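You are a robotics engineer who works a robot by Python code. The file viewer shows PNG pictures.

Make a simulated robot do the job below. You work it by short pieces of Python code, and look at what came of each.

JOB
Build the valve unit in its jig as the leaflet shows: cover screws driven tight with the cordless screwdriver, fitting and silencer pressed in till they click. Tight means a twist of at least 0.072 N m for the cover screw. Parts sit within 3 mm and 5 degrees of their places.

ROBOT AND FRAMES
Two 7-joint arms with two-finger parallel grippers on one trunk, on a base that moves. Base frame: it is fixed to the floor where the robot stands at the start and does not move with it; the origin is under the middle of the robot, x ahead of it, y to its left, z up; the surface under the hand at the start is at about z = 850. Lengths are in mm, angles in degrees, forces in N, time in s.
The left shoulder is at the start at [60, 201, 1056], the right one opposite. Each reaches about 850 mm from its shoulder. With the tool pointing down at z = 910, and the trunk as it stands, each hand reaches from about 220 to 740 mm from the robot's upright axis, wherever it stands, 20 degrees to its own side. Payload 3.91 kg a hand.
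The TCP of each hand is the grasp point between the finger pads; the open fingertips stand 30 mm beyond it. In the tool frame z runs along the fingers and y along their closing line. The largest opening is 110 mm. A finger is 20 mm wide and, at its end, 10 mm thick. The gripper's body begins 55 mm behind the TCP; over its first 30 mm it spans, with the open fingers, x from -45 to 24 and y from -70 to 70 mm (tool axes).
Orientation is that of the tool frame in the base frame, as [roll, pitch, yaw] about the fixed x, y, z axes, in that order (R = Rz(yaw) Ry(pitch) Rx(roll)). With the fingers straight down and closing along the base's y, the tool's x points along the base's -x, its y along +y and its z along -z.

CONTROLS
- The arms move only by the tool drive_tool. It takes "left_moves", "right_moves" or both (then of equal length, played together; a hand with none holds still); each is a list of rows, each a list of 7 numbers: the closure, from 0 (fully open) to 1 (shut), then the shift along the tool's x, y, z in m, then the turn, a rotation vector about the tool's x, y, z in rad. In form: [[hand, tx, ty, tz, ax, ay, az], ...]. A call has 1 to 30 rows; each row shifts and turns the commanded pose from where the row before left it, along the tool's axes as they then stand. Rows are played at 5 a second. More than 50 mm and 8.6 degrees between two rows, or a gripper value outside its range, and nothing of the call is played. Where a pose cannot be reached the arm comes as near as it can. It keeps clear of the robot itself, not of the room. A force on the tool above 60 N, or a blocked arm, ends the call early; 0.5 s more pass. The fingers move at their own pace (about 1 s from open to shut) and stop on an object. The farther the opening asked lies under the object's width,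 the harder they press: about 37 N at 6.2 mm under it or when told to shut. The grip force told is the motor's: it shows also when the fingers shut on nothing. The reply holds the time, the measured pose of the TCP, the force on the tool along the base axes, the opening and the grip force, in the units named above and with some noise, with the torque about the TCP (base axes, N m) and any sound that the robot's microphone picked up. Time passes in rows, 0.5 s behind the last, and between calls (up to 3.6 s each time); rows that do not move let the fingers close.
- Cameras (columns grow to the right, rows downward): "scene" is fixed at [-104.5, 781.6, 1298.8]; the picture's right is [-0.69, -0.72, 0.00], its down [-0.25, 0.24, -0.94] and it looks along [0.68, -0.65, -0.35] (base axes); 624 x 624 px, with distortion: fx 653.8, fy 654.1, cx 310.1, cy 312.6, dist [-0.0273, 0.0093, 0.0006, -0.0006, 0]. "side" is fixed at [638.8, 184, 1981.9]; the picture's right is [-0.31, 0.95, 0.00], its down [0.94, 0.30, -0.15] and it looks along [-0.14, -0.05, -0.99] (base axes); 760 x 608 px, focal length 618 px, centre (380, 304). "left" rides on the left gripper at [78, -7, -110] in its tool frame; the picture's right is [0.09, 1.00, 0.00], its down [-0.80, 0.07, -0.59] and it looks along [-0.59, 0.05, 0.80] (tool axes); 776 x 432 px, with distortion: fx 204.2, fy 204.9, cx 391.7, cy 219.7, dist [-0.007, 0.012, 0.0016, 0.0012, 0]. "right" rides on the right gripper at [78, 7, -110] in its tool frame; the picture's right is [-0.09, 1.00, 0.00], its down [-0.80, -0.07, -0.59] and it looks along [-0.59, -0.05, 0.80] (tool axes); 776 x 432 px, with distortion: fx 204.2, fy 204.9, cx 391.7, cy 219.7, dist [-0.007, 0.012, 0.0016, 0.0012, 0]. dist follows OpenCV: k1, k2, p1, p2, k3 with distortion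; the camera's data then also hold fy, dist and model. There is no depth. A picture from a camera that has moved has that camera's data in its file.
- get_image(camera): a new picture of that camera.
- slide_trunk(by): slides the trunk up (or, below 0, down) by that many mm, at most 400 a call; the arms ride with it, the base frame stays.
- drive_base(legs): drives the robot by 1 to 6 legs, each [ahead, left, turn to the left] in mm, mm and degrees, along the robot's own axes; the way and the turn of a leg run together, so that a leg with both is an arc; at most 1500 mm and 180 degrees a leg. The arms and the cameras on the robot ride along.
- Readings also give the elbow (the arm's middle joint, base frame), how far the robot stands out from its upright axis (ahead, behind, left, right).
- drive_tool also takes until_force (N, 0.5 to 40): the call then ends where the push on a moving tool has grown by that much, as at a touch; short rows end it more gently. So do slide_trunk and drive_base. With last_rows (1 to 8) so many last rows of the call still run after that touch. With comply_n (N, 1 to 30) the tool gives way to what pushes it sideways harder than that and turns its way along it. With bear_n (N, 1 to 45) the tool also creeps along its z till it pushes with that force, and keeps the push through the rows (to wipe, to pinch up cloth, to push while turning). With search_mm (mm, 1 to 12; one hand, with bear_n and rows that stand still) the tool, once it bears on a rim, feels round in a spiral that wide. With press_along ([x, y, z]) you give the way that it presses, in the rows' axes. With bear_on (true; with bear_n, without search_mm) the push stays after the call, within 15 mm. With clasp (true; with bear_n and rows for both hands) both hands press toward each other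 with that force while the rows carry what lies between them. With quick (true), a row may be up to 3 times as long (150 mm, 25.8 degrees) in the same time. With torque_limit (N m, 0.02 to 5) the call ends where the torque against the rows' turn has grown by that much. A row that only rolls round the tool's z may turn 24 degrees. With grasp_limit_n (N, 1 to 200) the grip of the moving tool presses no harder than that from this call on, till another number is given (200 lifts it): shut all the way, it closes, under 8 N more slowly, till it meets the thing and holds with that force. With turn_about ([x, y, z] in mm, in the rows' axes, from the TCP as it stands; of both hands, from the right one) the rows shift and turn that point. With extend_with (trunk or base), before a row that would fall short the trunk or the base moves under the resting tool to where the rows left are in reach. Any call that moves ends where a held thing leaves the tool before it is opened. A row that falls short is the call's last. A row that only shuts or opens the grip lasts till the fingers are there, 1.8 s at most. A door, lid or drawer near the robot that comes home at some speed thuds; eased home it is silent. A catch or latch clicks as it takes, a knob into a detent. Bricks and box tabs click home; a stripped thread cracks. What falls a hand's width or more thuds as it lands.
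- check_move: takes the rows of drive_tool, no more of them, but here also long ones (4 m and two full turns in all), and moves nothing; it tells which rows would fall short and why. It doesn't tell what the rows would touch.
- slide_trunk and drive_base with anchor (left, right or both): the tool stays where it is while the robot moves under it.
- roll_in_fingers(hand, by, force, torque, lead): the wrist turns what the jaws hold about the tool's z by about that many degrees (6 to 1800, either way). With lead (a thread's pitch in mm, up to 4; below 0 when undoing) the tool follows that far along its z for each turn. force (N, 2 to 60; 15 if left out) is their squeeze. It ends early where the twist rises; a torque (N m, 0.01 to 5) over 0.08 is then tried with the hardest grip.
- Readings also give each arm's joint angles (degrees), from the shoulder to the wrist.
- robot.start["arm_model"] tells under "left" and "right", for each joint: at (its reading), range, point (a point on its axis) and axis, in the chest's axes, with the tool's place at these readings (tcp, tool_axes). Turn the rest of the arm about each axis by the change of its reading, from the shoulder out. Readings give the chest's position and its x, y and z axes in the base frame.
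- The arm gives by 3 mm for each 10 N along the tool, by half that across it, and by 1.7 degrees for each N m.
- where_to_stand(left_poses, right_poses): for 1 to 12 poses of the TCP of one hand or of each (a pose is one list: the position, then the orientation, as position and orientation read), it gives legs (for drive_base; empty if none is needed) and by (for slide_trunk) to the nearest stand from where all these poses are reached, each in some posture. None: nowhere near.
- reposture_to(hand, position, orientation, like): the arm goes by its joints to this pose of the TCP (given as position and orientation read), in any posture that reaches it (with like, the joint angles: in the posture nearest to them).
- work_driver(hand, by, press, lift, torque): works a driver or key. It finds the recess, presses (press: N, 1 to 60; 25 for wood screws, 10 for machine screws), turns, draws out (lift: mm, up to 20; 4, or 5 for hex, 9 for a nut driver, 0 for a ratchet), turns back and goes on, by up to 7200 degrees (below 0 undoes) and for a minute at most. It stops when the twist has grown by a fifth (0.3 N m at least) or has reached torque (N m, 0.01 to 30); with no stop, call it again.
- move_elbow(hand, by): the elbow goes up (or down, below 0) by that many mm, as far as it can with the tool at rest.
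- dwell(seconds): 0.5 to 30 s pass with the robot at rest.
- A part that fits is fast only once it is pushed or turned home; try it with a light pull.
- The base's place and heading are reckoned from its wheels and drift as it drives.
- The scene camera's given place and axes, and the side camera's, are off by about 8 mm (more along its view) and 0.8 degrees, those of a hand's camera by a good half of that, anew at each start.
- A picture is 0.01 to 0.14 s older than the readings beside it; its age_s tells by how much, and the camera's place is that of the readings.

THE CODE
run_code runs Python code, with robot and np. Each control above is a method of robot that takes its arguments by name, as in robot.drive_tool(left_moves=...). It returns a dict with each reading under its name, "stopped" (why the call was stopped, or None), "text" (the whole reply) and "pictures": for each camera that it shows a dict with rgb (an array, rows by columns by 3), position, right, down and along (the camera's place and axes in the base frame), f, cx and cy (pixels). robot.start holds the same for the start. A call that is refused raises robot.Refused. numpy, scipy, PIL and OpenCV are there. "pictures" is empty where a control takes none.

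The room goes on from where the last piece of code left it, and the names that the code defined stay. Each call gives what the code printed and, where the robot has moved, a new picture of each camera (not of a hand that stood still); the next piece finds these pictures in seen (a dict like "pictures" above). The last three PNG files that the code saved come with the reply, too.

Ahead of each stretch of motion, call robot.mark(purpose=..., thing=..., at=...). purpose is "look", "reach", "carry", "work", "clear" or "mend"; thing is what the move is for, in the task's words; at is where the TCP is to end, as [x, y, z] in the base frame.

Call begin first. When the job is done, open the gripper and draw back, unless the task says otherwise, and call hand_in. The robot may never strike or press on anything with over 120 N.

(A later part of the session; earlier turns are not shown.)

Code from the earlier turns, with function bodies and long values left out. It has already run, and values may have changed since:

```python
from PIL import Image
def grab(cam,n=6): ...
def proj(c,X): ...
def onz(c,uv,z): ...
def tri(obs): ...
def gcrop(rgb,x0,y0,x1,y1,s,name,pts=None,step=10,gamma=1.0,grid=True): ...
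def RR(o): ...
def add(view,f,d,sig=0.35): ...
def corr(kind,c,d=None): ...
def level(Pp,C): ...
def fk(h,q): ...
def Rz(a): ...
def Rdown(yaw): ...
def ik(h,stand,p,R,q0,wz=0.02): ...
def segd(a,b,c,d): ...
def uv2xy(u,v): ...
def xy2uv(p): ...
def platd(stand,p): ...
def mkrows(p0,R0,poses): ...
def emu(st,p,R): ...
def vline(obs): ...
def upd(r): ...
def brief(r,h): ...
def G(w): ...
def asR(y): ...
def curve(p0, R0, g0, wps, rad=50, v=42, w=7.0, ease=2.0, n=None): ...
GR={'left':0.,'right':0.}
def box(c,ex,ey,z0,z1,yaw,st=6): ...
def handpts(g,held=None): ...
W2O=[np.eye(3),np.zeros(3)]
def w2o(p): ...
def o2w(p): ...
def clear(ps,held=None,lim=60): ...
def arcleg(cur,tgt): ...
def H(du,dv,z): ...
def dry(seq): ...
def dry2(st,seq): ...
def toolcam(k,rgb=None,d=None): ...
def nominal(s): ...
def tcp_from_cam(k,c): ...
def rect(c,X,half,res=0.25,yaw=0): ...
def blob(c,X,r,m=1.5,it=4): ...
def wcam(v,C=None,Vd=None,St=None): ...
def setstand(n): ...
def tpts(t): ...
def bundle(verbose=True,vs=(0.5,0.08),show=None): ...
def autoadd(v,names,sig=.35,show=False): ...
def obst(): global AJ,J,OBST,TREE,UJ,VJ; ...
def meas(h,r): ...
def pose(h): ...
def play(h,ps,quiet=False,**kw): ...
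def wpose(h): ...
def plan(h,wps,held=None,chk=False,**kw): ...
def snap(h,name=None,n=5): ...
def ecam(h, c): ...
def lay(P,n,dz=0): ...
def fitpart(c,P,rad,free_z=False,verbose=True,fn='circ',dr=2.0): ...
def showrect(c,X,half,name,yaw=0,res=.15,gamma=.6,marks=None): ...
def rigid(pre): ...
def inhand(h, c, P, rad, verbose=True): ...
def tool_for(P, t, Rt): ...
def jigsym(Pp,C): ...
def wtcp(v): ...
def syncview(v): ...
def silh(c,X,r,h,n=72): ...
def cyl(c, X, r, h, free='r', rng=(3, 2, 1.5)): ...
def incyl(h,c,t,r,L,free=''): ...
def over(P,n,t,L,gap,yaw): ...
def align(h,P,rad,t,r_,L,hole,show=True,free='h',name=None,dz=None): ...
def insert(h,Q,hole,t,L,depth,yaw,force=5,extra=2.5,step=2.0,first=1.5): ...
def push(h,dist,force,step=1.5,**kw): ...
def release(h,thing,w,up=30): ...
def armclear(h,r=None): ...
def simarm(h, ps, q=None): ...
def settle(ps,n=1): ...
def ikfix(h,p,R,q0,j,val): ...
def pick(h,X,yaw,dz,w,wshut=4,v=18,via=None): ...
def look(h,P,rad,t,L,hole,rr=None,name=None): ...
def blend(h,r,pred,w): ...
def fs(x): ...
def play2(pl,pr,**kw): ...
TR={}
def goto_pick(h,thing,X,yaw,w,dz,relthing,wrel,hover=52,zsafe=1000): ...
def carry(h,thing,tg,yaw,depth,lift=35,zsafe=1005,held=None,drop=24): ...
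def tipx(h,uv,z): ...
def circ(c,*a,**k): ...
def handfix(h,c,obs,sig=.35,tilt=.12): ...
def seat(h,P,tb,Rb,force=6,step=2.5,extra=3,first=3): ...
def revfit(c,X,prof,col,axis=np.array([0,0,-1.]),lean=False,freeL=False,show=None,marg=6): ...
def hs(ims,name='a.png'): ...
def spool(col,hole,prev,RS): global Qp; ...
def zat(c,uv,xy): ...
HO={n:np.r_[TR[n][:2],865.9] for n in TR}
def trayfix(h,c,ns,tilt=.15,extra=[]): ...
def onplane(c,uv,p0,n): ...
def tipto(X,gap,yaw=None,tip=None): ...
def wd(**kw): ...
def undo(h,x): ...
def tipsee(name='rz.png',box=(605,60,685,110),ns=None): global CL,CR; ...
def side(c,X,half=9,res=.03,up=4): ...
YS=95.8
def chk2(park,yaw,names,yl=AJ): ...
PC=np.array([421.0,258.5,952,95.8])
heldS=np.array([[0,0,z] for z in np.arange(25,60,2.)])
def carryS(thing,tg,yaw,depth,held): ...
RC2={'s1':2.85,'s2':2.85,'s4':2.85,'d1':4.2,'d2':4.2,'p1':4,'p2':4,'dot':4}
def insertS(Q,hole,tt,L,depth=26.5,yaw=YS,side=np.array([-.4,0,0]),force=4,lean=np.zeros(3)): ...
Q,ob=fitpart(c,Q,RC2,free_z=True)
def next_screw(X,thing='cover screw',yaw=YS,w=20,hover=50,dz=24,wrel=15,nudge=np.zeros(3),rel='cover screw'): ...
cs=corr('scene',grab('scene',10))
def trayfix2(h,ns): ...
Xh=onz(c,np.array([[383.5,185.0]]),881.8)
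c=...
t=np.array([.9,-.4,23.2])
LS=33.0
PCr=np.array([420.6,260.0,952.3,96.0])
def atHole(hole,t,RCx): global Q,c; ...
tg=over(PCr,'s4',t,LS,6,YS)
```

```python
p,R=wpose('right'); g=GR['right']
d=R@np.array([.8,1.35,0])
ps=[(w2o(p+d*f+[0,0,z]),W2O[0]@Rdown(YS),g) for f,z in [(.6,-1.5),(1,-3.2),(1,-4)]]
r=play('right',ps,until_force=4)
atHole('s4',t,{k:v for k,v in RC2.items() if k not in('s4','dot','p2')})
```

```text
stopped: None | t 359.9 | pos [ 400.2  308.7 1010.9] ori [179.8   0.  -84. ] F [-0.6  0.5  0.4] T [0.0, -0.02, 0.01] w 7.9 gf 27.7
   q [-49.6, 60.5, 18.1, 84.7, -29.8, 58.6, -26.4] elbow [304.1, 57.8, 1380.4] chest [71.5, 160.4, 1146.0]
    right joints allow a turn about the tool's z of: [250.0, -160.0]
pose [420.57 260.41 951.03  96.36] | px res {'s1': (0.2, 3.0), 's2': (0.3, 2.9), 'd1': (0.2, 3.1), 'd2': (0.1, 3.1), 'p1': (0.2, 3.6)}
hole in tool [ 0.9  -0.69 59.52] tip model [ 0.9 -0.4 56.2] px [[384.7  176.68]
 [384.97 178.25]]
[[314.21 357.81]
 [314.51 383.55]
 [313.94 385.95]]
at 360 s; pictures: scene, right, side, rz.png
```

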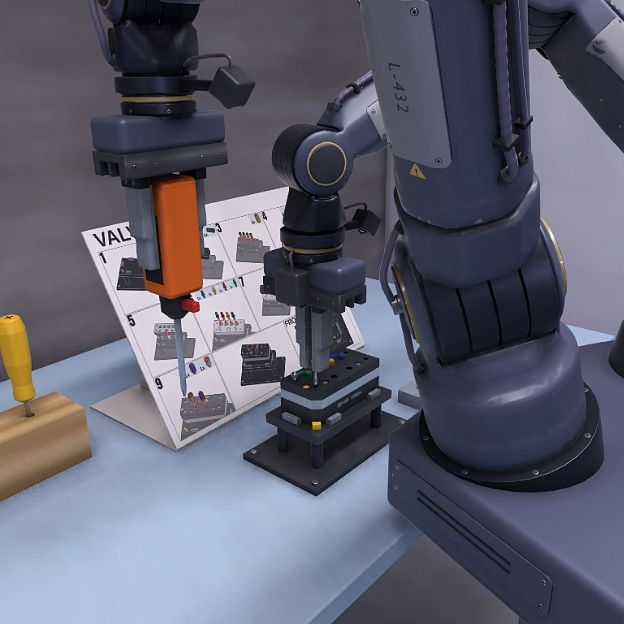

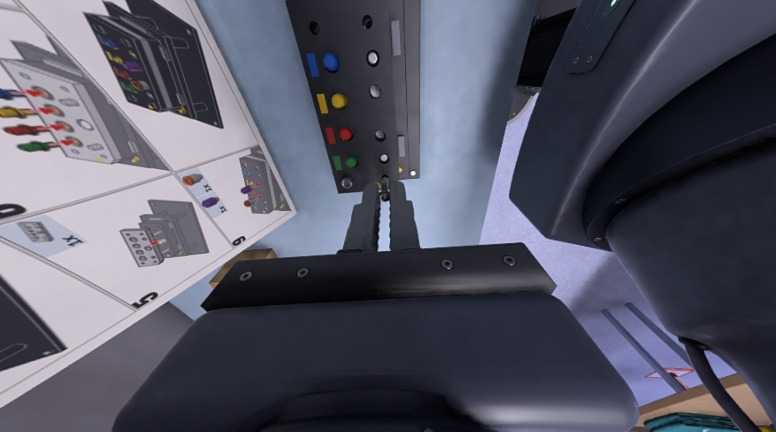

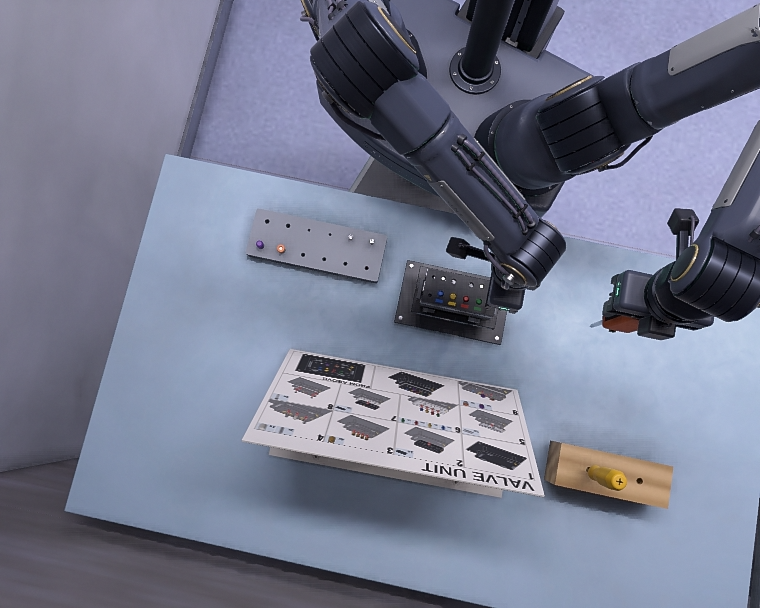

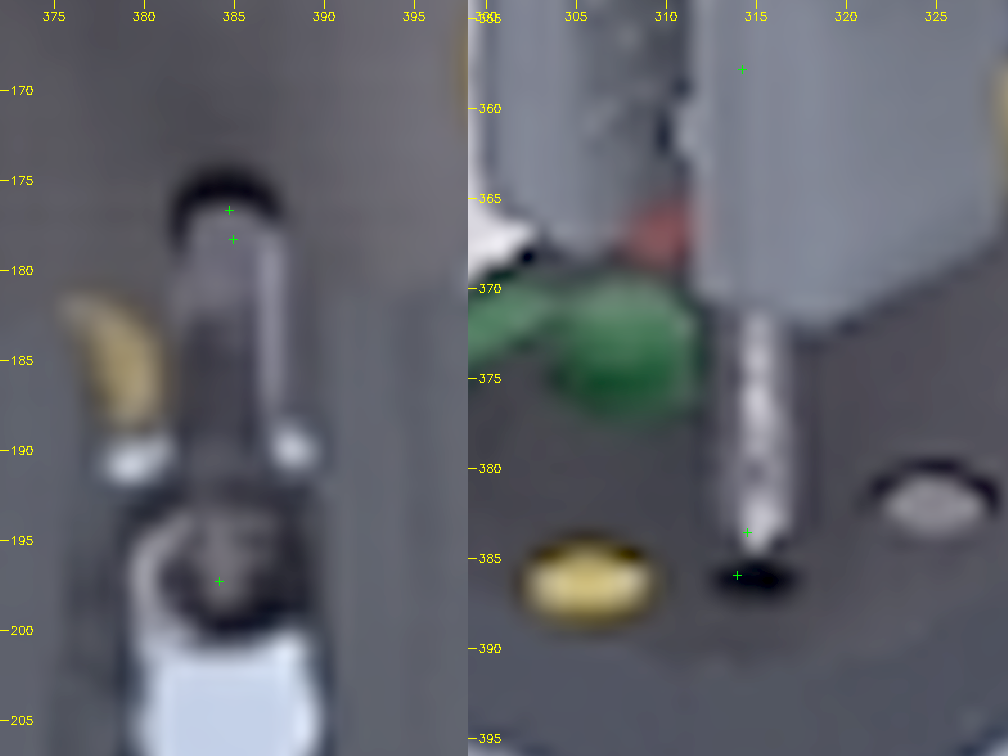

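```python
def downS(total,d=np.zeros(3),force=4,d2=np.zeros(3)):
    p,R=wpose('right'); g=GR['right']
    zs=[1,2.2,3.6,5.5,8,11,13.5,15.5,17.5]+list(np.arange(20,total-3,2.6))+[total-2.6,total-1.2,total]
    ps=[(w2o(p+d*min(1,z/2)+d2*np.clip((z-5)/10,0,1)-[0,0,z]),W2O[0]@Rdown(YS),g) for z in zs]
    r=play('right',ps,until_force=force); return r
def afterS(hole,RCx):
    global Q,c
    c=ecam('right',snap('right',n=12)); Q,ob=fitpart(c,Q,RCx,free_z=True); p,R=wpose('right')
    hl=R.T@(lay(Q,hole)-p); print('hole in tool',hl,'head proud %.1f'%(hl[2]-t[2]))
    gcrop(c['rgb'],372,175,398,207,16,'rz.png',step=5,pts=proj(c,[lay(Q,hole)]),gamma=.6)
r=downS(27.2,np.array([.15,.1,0]))
afterS('s4',{k:v for k,v in RC2.items() if k not in('s4','dot','p2')})
```

```text
stopped: stopped in row 10 (right hand): the force on the tool changed by as much as was asked; the commanded pose now lies on the row's line, as far along as the tool got | t 362.4 | pos [400.4 308.6 997.1] ori [179.8   0.  -84. ] F [ 0.   0.1 -0.1] T [0.03, -0.01, -0.02] w 7.9 gf 27.8
   q [-49.5, 62.0, 17.5, 85.1, -30.5, 56.7, -26.1] elbow [308.8, 63.4, 1375.4] chest [71.5, 160.4, 1146.0]
    right joints allow a turn about the tool's z of: [250.0, -160.0] / stopped in row 10 (right hand): the force on the tool changed by as much as was asked; the commanded pose now lies on the row's line, as far along as the tool got
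pose [420.26 259.65 952.23  96.31] | px res {'s1': (0.5, 2.9), 's2': (0.2, 2.9), 'd1': (0.1, 3.0), 'd2': (0.1, 3.1), 'p1': (0.5, 3.7)}
hole in tool [ 1.16 -0.1  44.87] head proud 21.7
at 362 s; pictures: scene, right, side, rz.png
```

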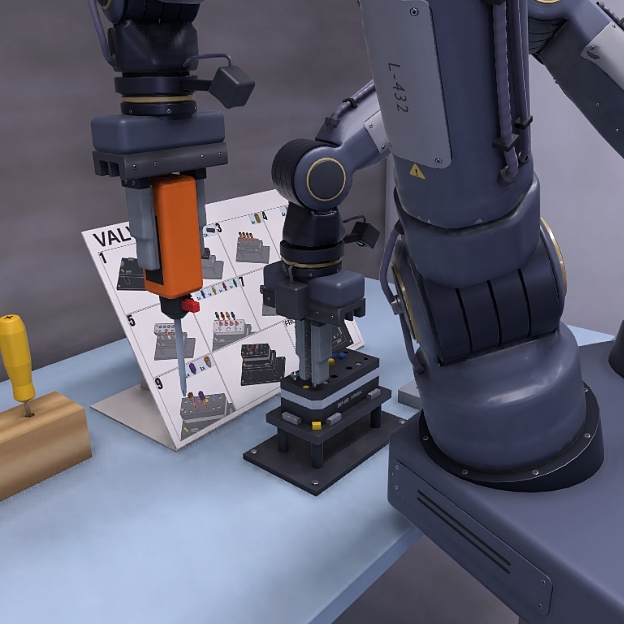

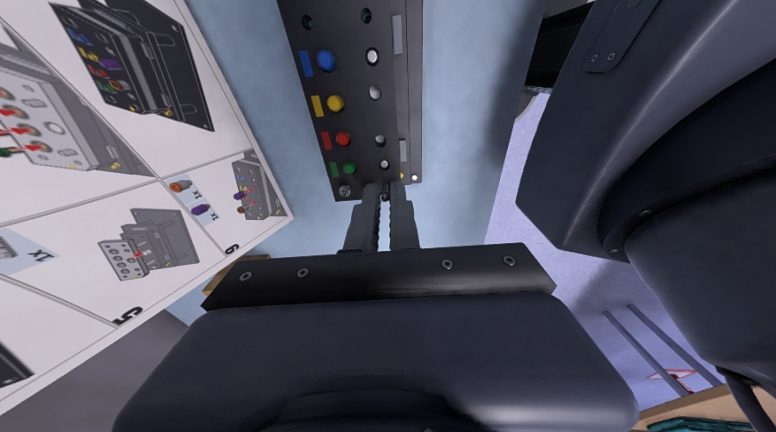

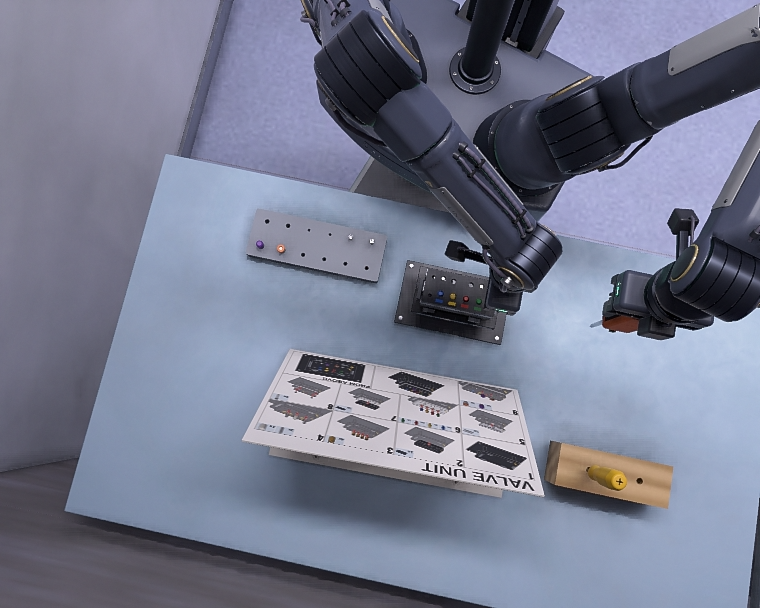

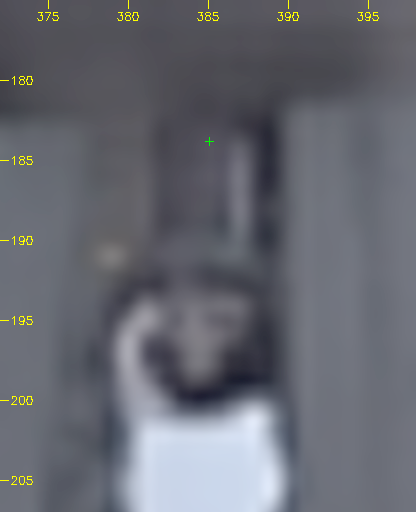

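```python
c=ecam('right',snap('right',n=40)); print(c['position'],[lay(Q,k) for k in('s1','s2')])
ims=[]
for k in ('s1','s2','p1'):
    row=[]
    for dz,rr in((-14,2.8),(-24,2.3)):
        Xk=lay(Q,k,dz); row.append(showrect(c,Xk,5.5,None,res=.03,gamma=.55,marks=[np.r_[Xk,rr]]))
    ims.append(np.vstack(row))
Image.fromarray(np.hstack(ims)).save('h.png')
```

```text
[ 396.62  231.47 1106.3 ] [array([441.66, 211.71, 952.23]), array([409.86, 208.2 , 952.23])]
at 362 s; pictures: h.png
```

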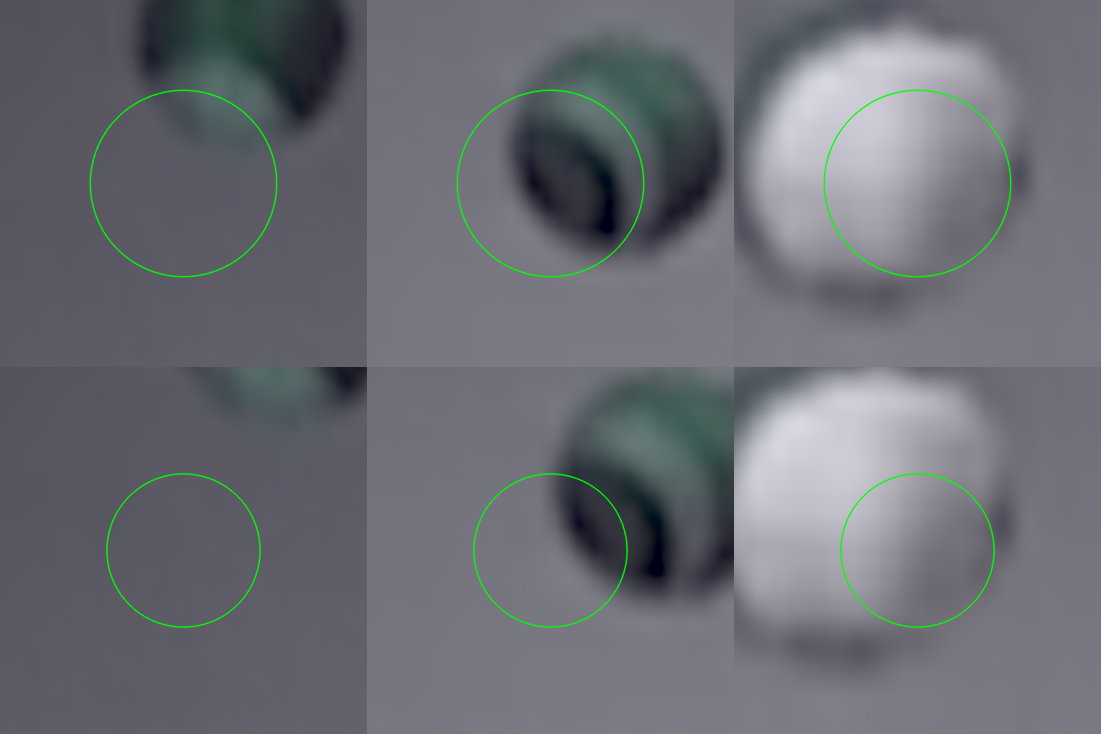

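```python
p,R=wpose('right'); g=GR['right']
d=np.array([-.2,-.95,0])
zs=[0.3,0,-1.2,-2.6,-4.5,-7,-9.5,-11.3,-12.8]
ps=[(w2o(p+d+[0,0,z]),W2O[0]@R,g) for z in zs]
r=play('right',ps,until_force=4)
afterS('s4',{k:v for k,v in RC2.items() if k not in('s4','dot','p2')})
```

```text
stopped: stopped in row 9 (right hand): the force on the tool changed by as much as was asked; the commanded pose now lies on the row's line, as far along as the tool got | t 365.1 | pos [400.  308.9 985.7] ori [179.8   0.  -84. ] F [ 0.8  0.3 -0.8] T [-0.03, -0.02, -0.01] w 7.9 gf 27.6
   q [-49.5, 63.0, 17.0, 85.5, -30.9, 55.3, -25.8] elbow [312.1, 65.0, 1368.6] chest [71.8, 160.4, 1146.0]
    right joints allow a turn about the tool's z of: [250.0, -160.0] / stopped in row 9 (right hand): the force on the tool changed by as much as was asked; the commanded pose now lies on the row's line, as far along as the tool got
pose [419.48 260.45 951.6   96.41] | px res {'s1': (0.3, 2.9), 's2': (0.3, 2.9), 'd1': (0.0, 3.0), 'd2': (0.0, 3.0), 'p1': (0.2, 3.4)}
hole in tool [ 0.66  0.3  34.1 ] head proud 10.9
at 365 s; pictures: scene, right, side, rz.png
```

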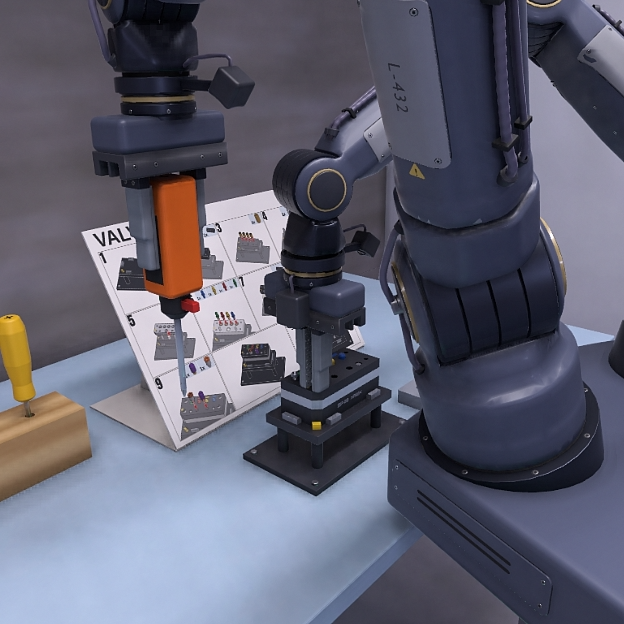

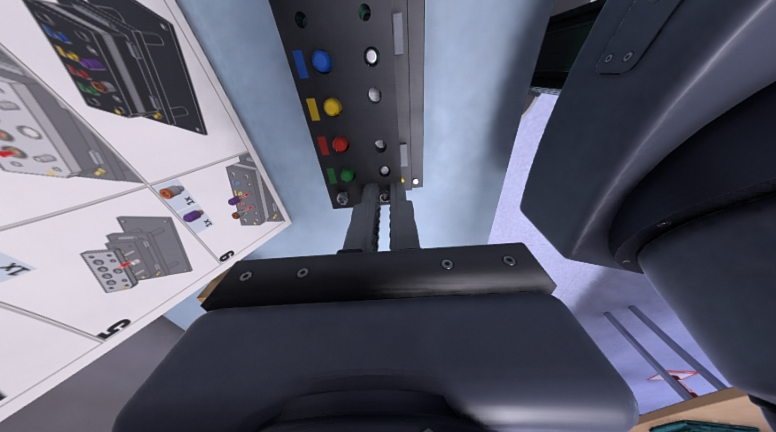

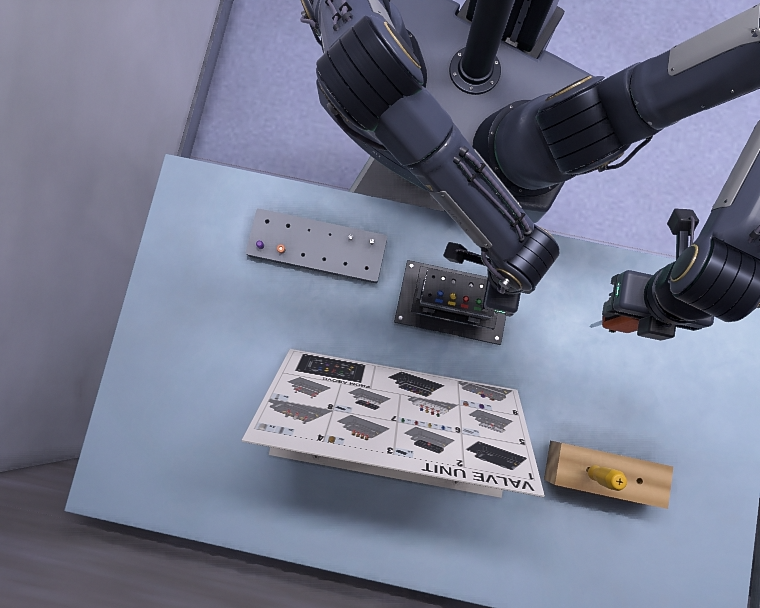

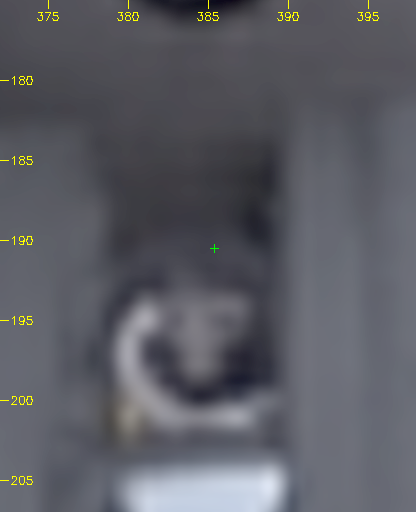

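```python
p,R=wpose('right'); g=GR['right']
d=np.array([-1.1,-.3,0])
ps=[(w2o(p+d+[0,0,z]),W2O[0]@R,g) for z in [0,-.6,-1.5,-2.4,-3.2]]
r=play('right',ps,until_force=4)
afterS('s4',{k:v for k,v in RC2.items() if k not in('s4','dot','p2')})
```

```text
stopped: stopped in row 5 (right hand): the force on the tool changed by as much as was asked; the commanded pose now lies on the row's line, as far along as the tool got | t 366.6 | pos [400.2 308.4 985.9] ori [179.8   0.  -84. ] F [1.  1.1 0. ] T [-0.01, -0.02, 0.03] w 7.9 gf 27.3
   q [-49.4, 63.0, 17.0, 85.6, -30.9, 55.3, -25.9] elbow [312.5, 65.9, 1372.4] chest [71.6, 160.4, 1146.0]
    right joints allow a turn about the tool's z of: [250.0, -160.0] / stopped in row 5 (right hand): the force on the tool changed by as much as was asked; the commanded pose now lies on the row's line, as far along as the tool got
pose [419.57 260.06 951.91  95.86] | px res {'s1': (0.4, 3.0), 's2': (0.1, 2.9), 'd1': (0.6, 3.0), 'd2': (0.1, 3.1), 'p1': (1.1, 3.8)}
hole in tool [ 0.38 -0.1  33.99] head proud 10.8
at 367 s; pictures: scene, side, rz.png
```

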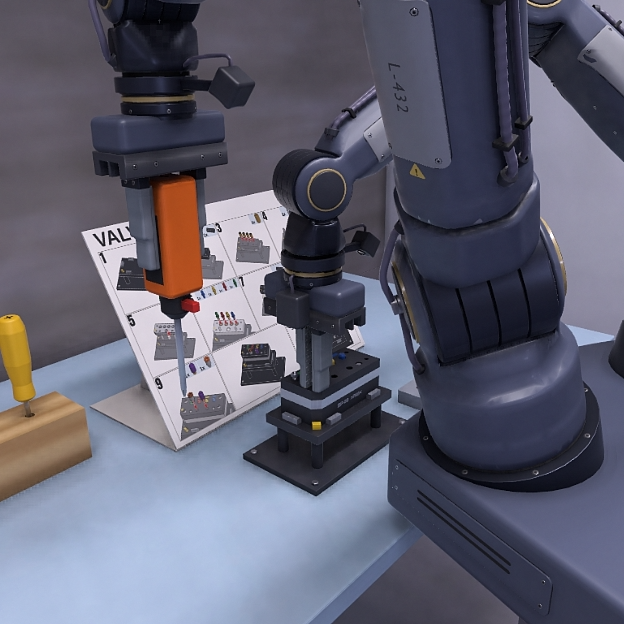

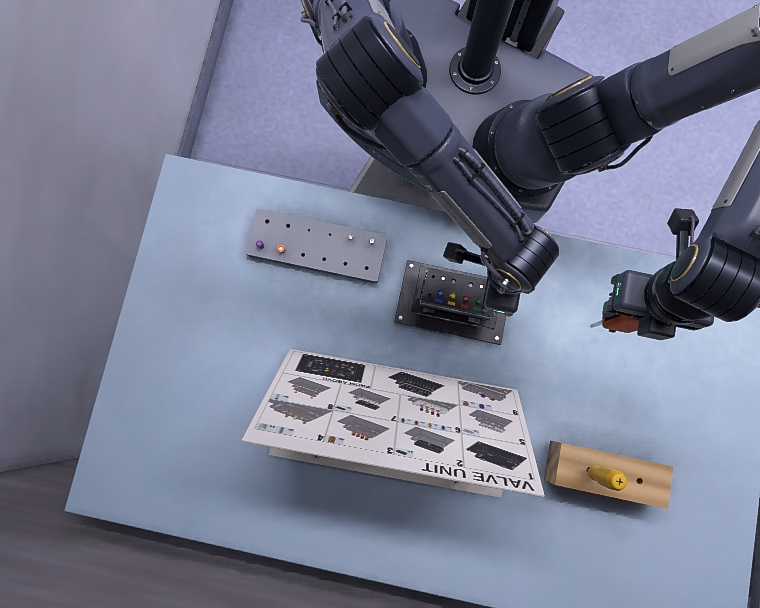

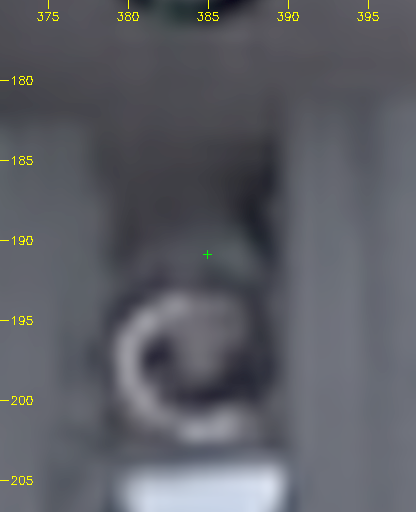

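```python
r=next_screw(TR['sc2'])
c=trayfix2('right',['sc4','sc3','green','blue'])
gcrop(c['rgb'],370,160,410,230,10,'rz.png',step=5,pts=proj(c,[TR['sc2'],HO['sc2'],TR['sc1']]))
cs=corr('scene',grab('scene',20)); gcrop(cs['rgb'],280,360,330,395,20,'sz.png',step=5,gamma=.6,pts=proj(cs,[lay(PC,k,z) for k in('s3','s4') for z in(0,9)]))
```

```text
10 rows; clear {'jig': (11, 0), 'tray': (12, 9), 'table': (54, 9)}
stopped: None | t 369.9 | pos [370.1  41.4 932.7] ori [-179.7    0.   -84. ] F [0.4 0.6 0.3] T [0.0, 0.0, -0.01] w 19.9 gf 0.0
   q [-24.8, 43.1, 3.9, 126.0, -47.0, 28.4, -35.7] elbow [291.5, -90.7, 1414.0] chest [72.4, 159.8, 1147.3]
    right joints allow a turn about the tool's z of: [310.0, -160.0]
hand fix [ 0.11 -2.85 -1.38  0.   -0.   -0.08] res [-0.1  0.2  0.2 -0.1 -0.1 -0.3 -0.   0.1]
at 370 s; pictures: scene, right, side, rz.png, sz.png
```

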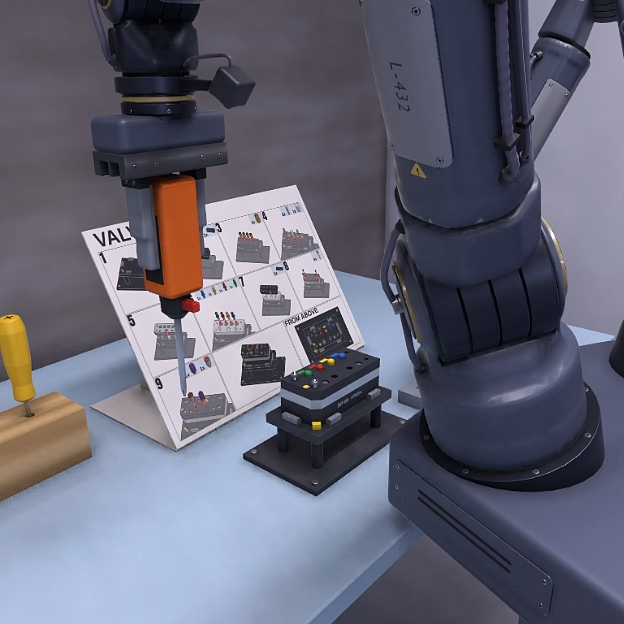

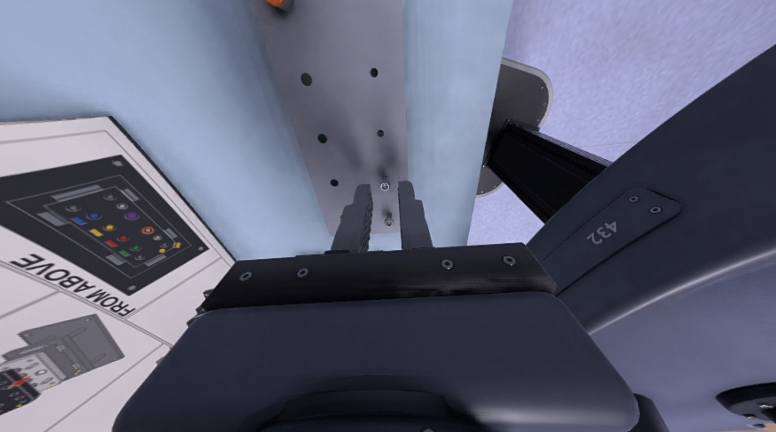

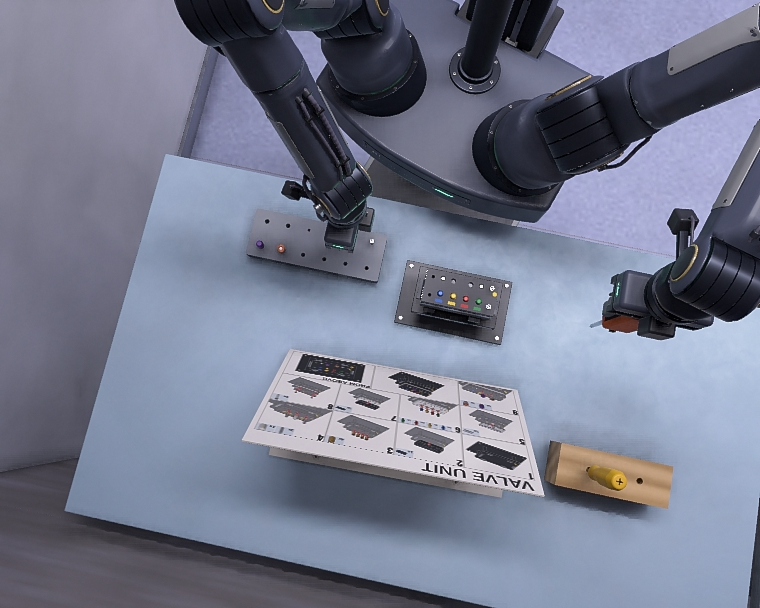

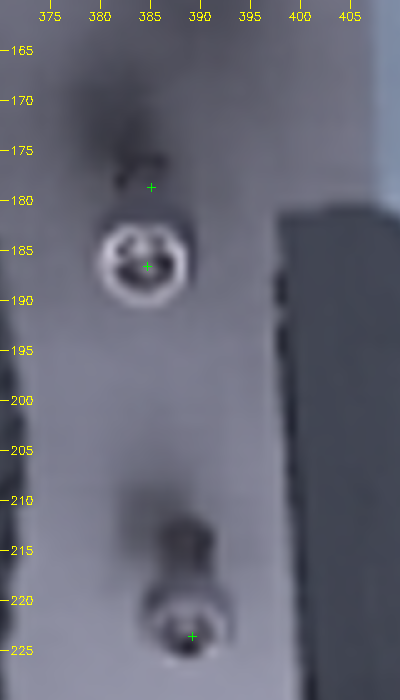

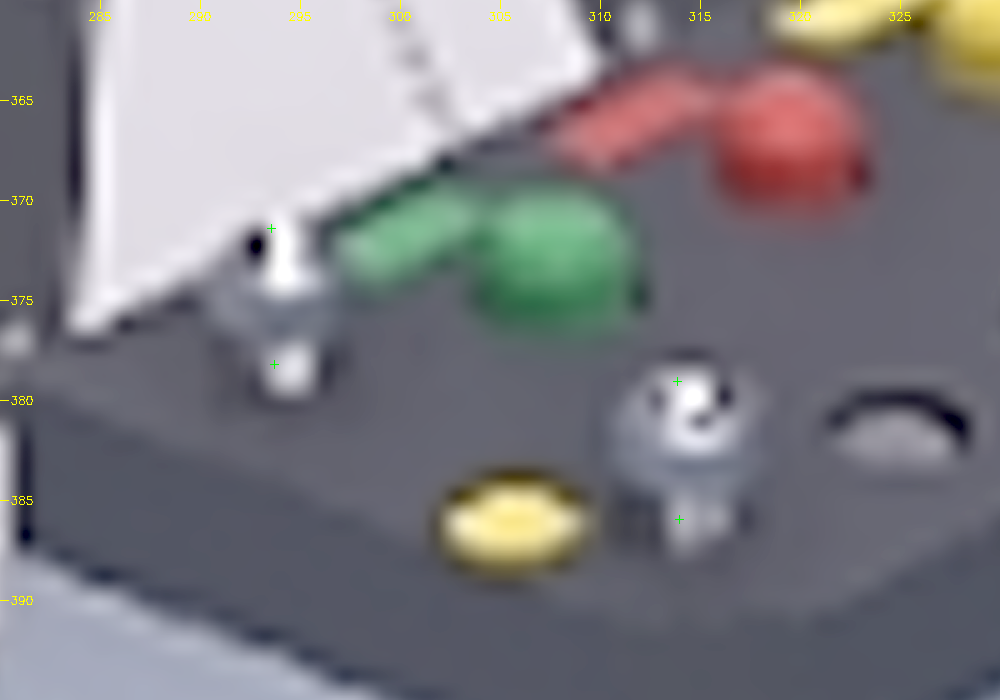

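```python
Xh=onz(c,np.array([[384.3,186.2]]),881.8); print(Xh,TR['sc2'],wpose('right')[0])
X=(Xh+TR['sc2'])/2-[.3,.3,0]
r=pick('right',X,YS,23.8,20,wshut=4)
c=trayfix2('right',['sc4','sc3','green','blue']); p,R=wpose('right'); t=R.T@(np.r_[Xh[:2],881.8]-p); print(t); t[1]=-.4
gcrop(c['rgb'],365,170,405,215,12,'h.png',step=5,pts=proj(c,[p+R@t,HO['sc2']]),gamma=.7)
if 6.5<r['right_grip_width']<9:
    tg=over(PCr,'s1',t,LS,5,YS)+[-.8,-1.0,0]
    r=carryS('cover screw',tg,YS,29,heldS)
    c=ecam('right',snap('right',n=10)); p,R=wpose('right')
    gcrop(c['rgb'],340,140,460,260,8,'rz.png',pts=proj(c,[lay(PCr,n) for n in ('s1','s2','p1','p2','d1','d2')]+[p+R@(t+[0,0,LS])]),gamma=.6)
```

```text
[368.89  42.46 881.8 ] [368.53  42.93 881.61] [367.89  39.18 930.99]
4 rows; clear {'tray': (1, 2), 'table': (28, 3)}
stopped: None | t 372.0 | pos [370.4  45.7 907.8] ori [-179.9   -0.2  -83.8] F [-0.2  0.3  3.2] T [0.09, -0.03, -0.01] w 7.9 gf 27.7
   q [-27.0, 48.3, 0.7, 125.0, -50.0, 24.2, -32.1] elbow [312.7, -69.7, 1397.6] chest [72.5, 159.9, 1147.4]
    right joints allow a turn about the tool's z of: [310.0, -160.0]
hand fix [ 0.18  0.88 -0.39  0.02 -0.01 -0.12] res [-0.   0.2  0.2 -0.1 -0.1 -0.3 -0.   0.1]
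[ 2.07 -0.3  24.12]
11 rows; clear {'tray': (1, 1), 'table': (8, 0), 'jig': (4, 10)}
stopped: None | t 374.7 | pos [ 439.2  213.9 1017. ] ori [-180.    -0.3  -83.9] F [-0.1  0.2 -0.7] T [-0.03, 0.02, 0.02] w 7.8 gf 27.6
   q [-38.3, 52.7, 16.6, 93.3, -31.7, 56.2, -35.3] elbow [308.2, -13.7, 1393.9] chest [72.6, 160.3, 1147.3]
    right joints allow a turn about the tool's z of: [270.0, -160.0]
at 375 s; pictures: scene, right, side, h.png, rz.png
```

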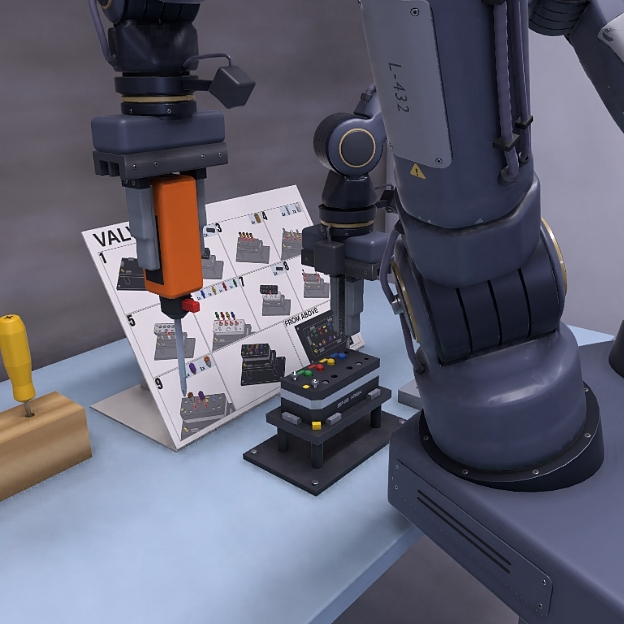

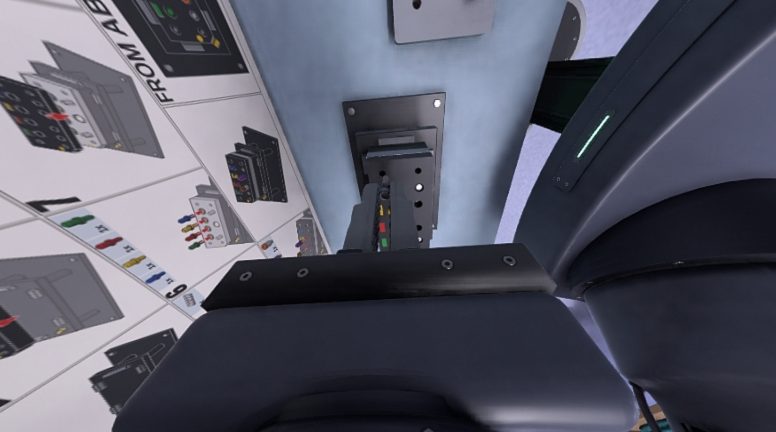

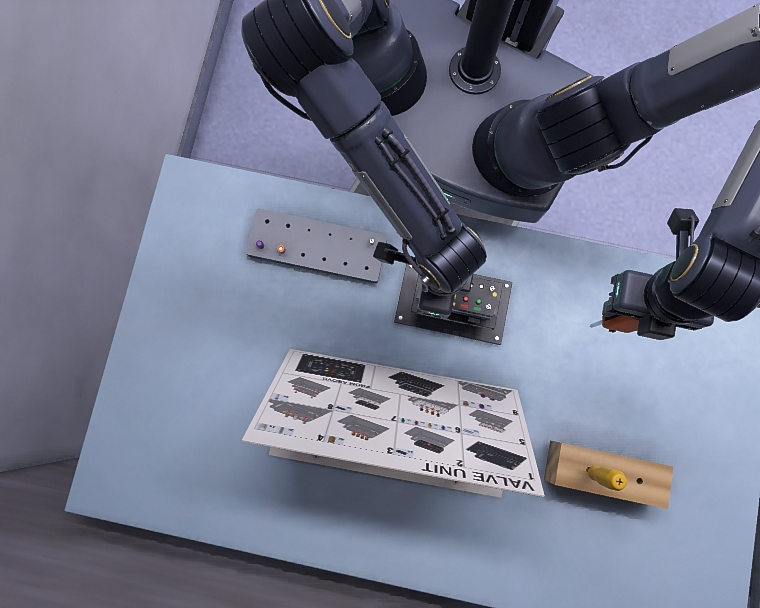

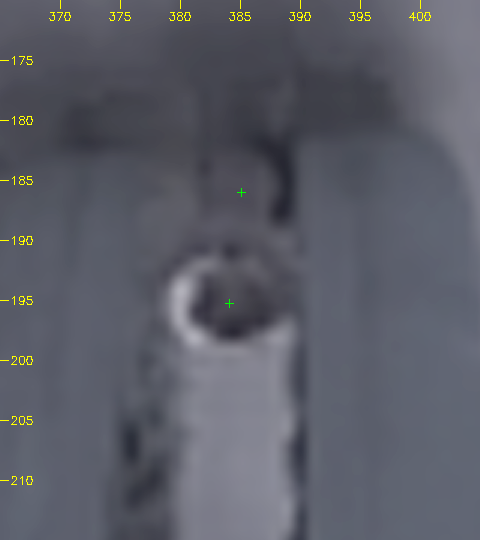

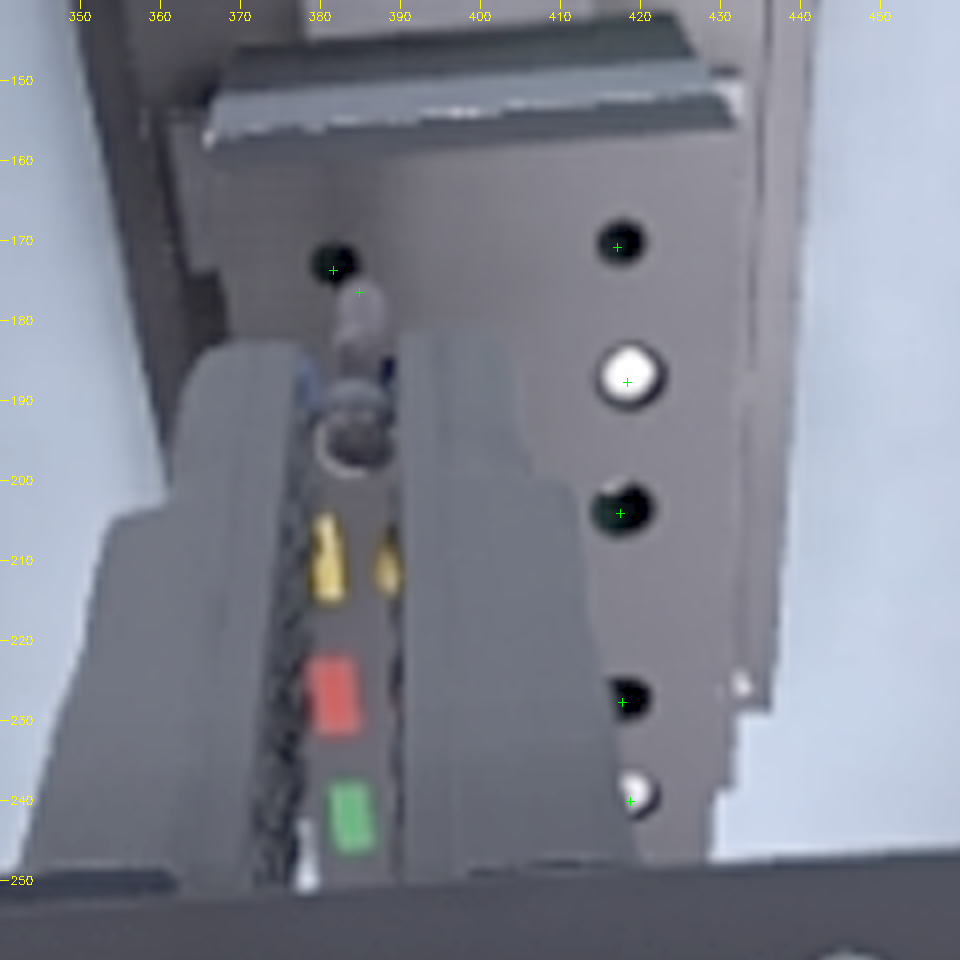

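```python
def atHole(hole,t,RCx,z=None):
    global Q,c
    c=ecam('right',snap('right',n=16)); P0=PCr.copy()
    if z: P0[2]=z
    Q,ob=fitpart(c,P0,RCx,free_z=z is None); p,R=wpose('right')
    print('hole in tool',R.T@(lay(Q,hole)-p),'tip model',t+[0,0,LS],'px',proj(c,[lay(Q,hole),p+R@(t+[0,0,LS])]))
    a=gcrop(c['rgb'],372,165,398,207,18,None,step=5,pts=proj(c,[lay(Q,hole),p+R@(t+[0,0,LS]),p+R@t]),gamma=.7)
    cs=corr('scene',grab('scene',16)); sh=PC[:3]-Q[:3]; u=proj(cs,[p+R@t+sh,p+R@(t+[0,0,LS])+sh,lay(PC,hole)]); print(u)
    b=gcrop(cs['rgb'],u[2,0]-15,u[2,1]-32,u[2,0]+15,u[2,1]+10,18,None,step=5,pts=u,gamma=.6)
    n=min(len(a),len(b)); Image.fromarray(np.hstack([a[:n],b[:n]])).save('rz.png')
RC3={'s1':2.85,'s2':2.85,'d1':4.2,'p1':4}
atHole('s1',t,RC3,z=952.0)
```

```text
pose [420.49 259.49 952.    95.81] | px res {'s1': (0.2, 2.6), 's2': (0.2, 2.6), 'd1': (0.4, 3.1), 'p1': (0.2, 3.8)}
hole in tool [ 2.5  -3.11 64.23] tip model [ 2.07 -0.4  57.12] px [[381.96 173.04]
 [384.85 176.56]]
[[346.65 323.84]
 [346.47 347.4 ]
 [345.01 351.75]]
at 375 s; pictures: rz.png
```

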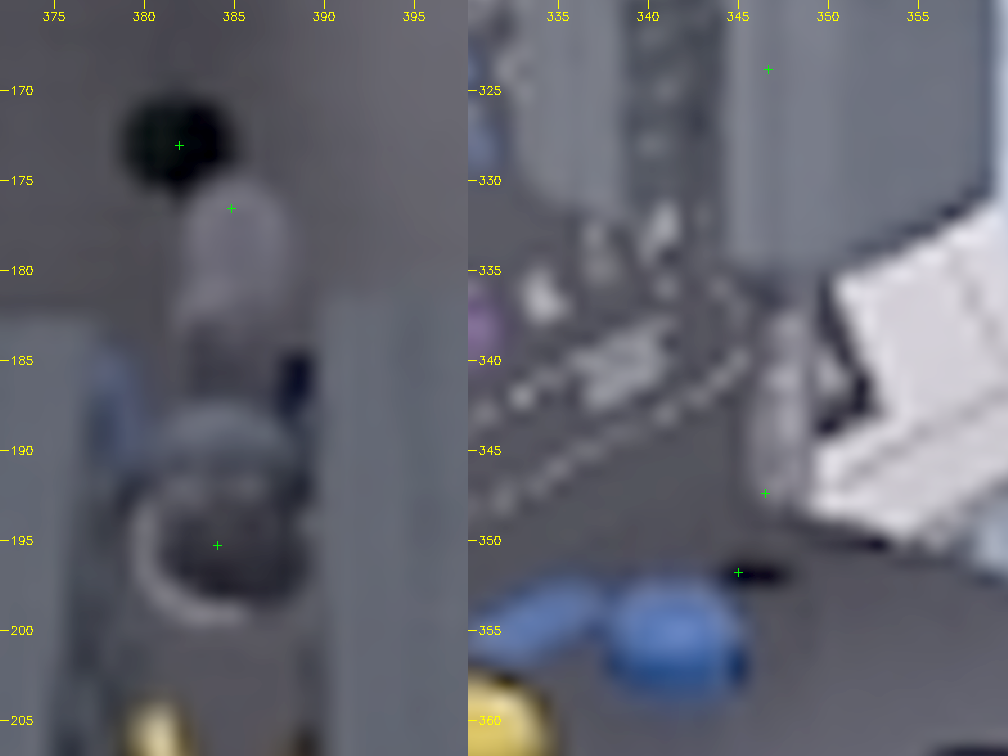

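```python
p,R=wpose('right'); g=GR['right']
d=np.array([2.1,-.55,0])
ps=[(w2o(p+d*f+[0,0,z]),W2O[0]@Rdown(YS),g) for f,z in [(.6,-1.5),(1,-3.4),(1,-4.4)]]
r=play('right',ps,until_force=4)
atHole('s1',t,{'s2':2.85,'d1':4.2,'p1':4},z=952.0)
```

```text
stopped: None | t 375.7 | pos [ 443.4  213.4 1012.1] ori [-180.    -0.3  -83.9] F [ 0.5  0.  -0.8] T [0.02, -0.02, 0.03] w 7.8 gf 27.3
   q [-38.0, 53.2, 16.4, 93.1, -32.0, 55.8, -35.6] elbow [313.1, -13.4, 1396.8] chest [72.6, 160.2, 1147.3]
    right joints allow a turn about the tool's z of: [270.0, -160.0]
pose [420.   259.95 952.    95.66] | px res {'s2': (0.1, 2.6), 'd1': (0.4, 3.1), 'p1': (0.2, 3.8)}
hole in tool [ 1.34 -0.09 59.92] tip model [ 2.07 -0.4  57.12] px [[385.34 175.97]
 [384.85 176.56]]
[[345.43 326.15]
 [345.27 349.57]
 [345.01 351.75]]
at 376 s; pictures: scene, right, side, rz.png
```

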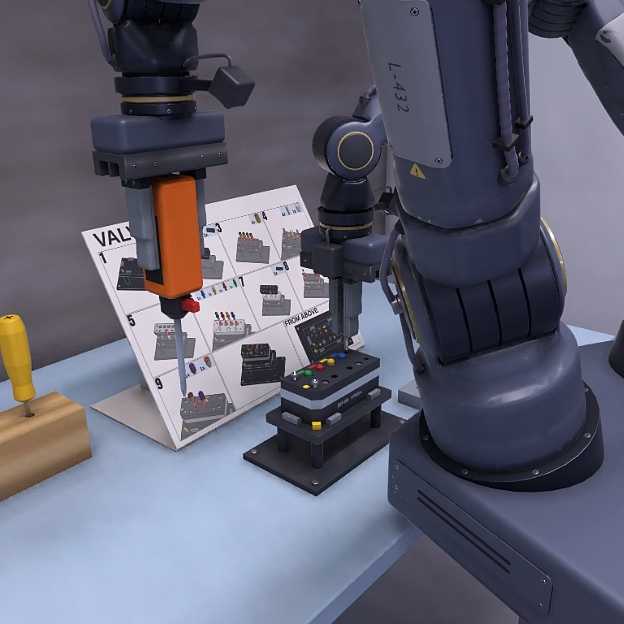

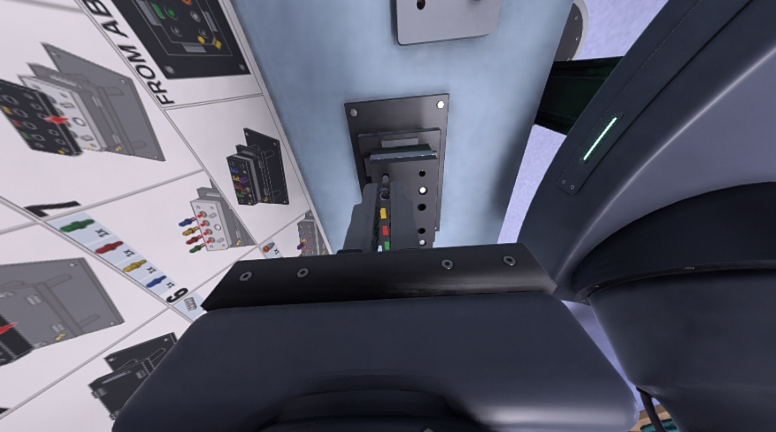

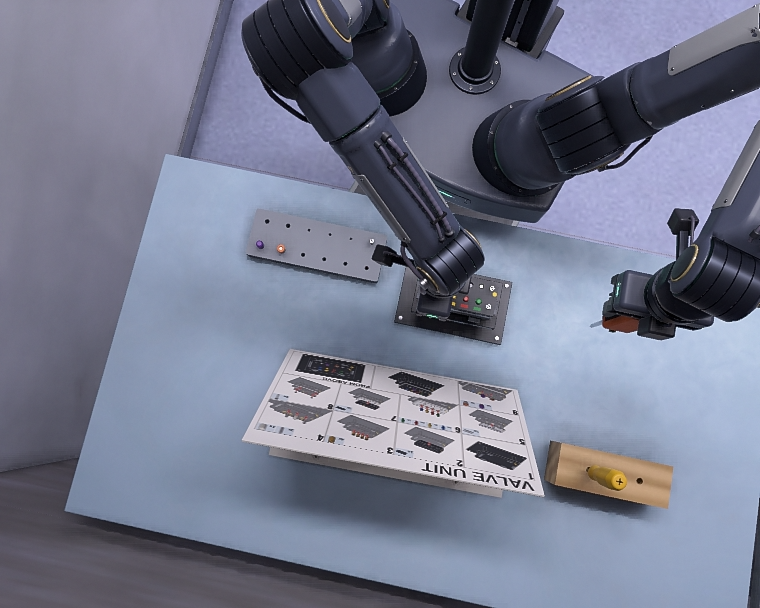

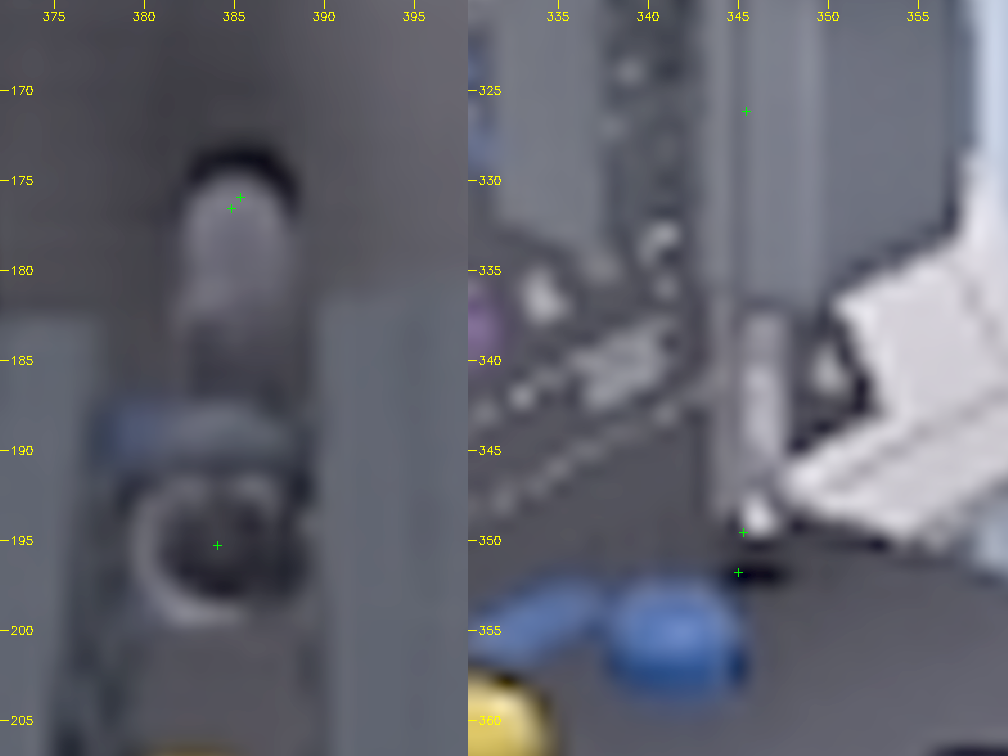

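```python
r=downS(24.2,np.array([-.4,0,0]),d2=np.array([-.35,-.15,0]))
afterS('s1',{'s2':2.85,'d1':4.2,'p1':4})
```

```text
stopped: None | t 378.4 | pos [443.9 212.9 987.7] ori [-179.7    0.1  -84.1] F [0.2 0.2 0.3] T [0.01, 0.02, 0.01] w 7.8 gf 27.4
   q [-37.9, 55.7, 15.2, 94.0, -33.4, 52.0, -34.6] elbow [320.2, -8.3, 1384.8] chest [72.7, 160.3, 1147.3]
    right joints allow a turn about the tool's z of: [270.0, -160.0]
pose [419.51 259.57 952.03  95.56] | px res {'s2': (0.1, 2.6), 'd1': (0.5, 3.1), 'p1': (0.2, 3.9)}
hole in tool [ 1.61  0.5  35.68] head proud 11.6
at 378 s; pictures: scene, right, side, rz.png
```

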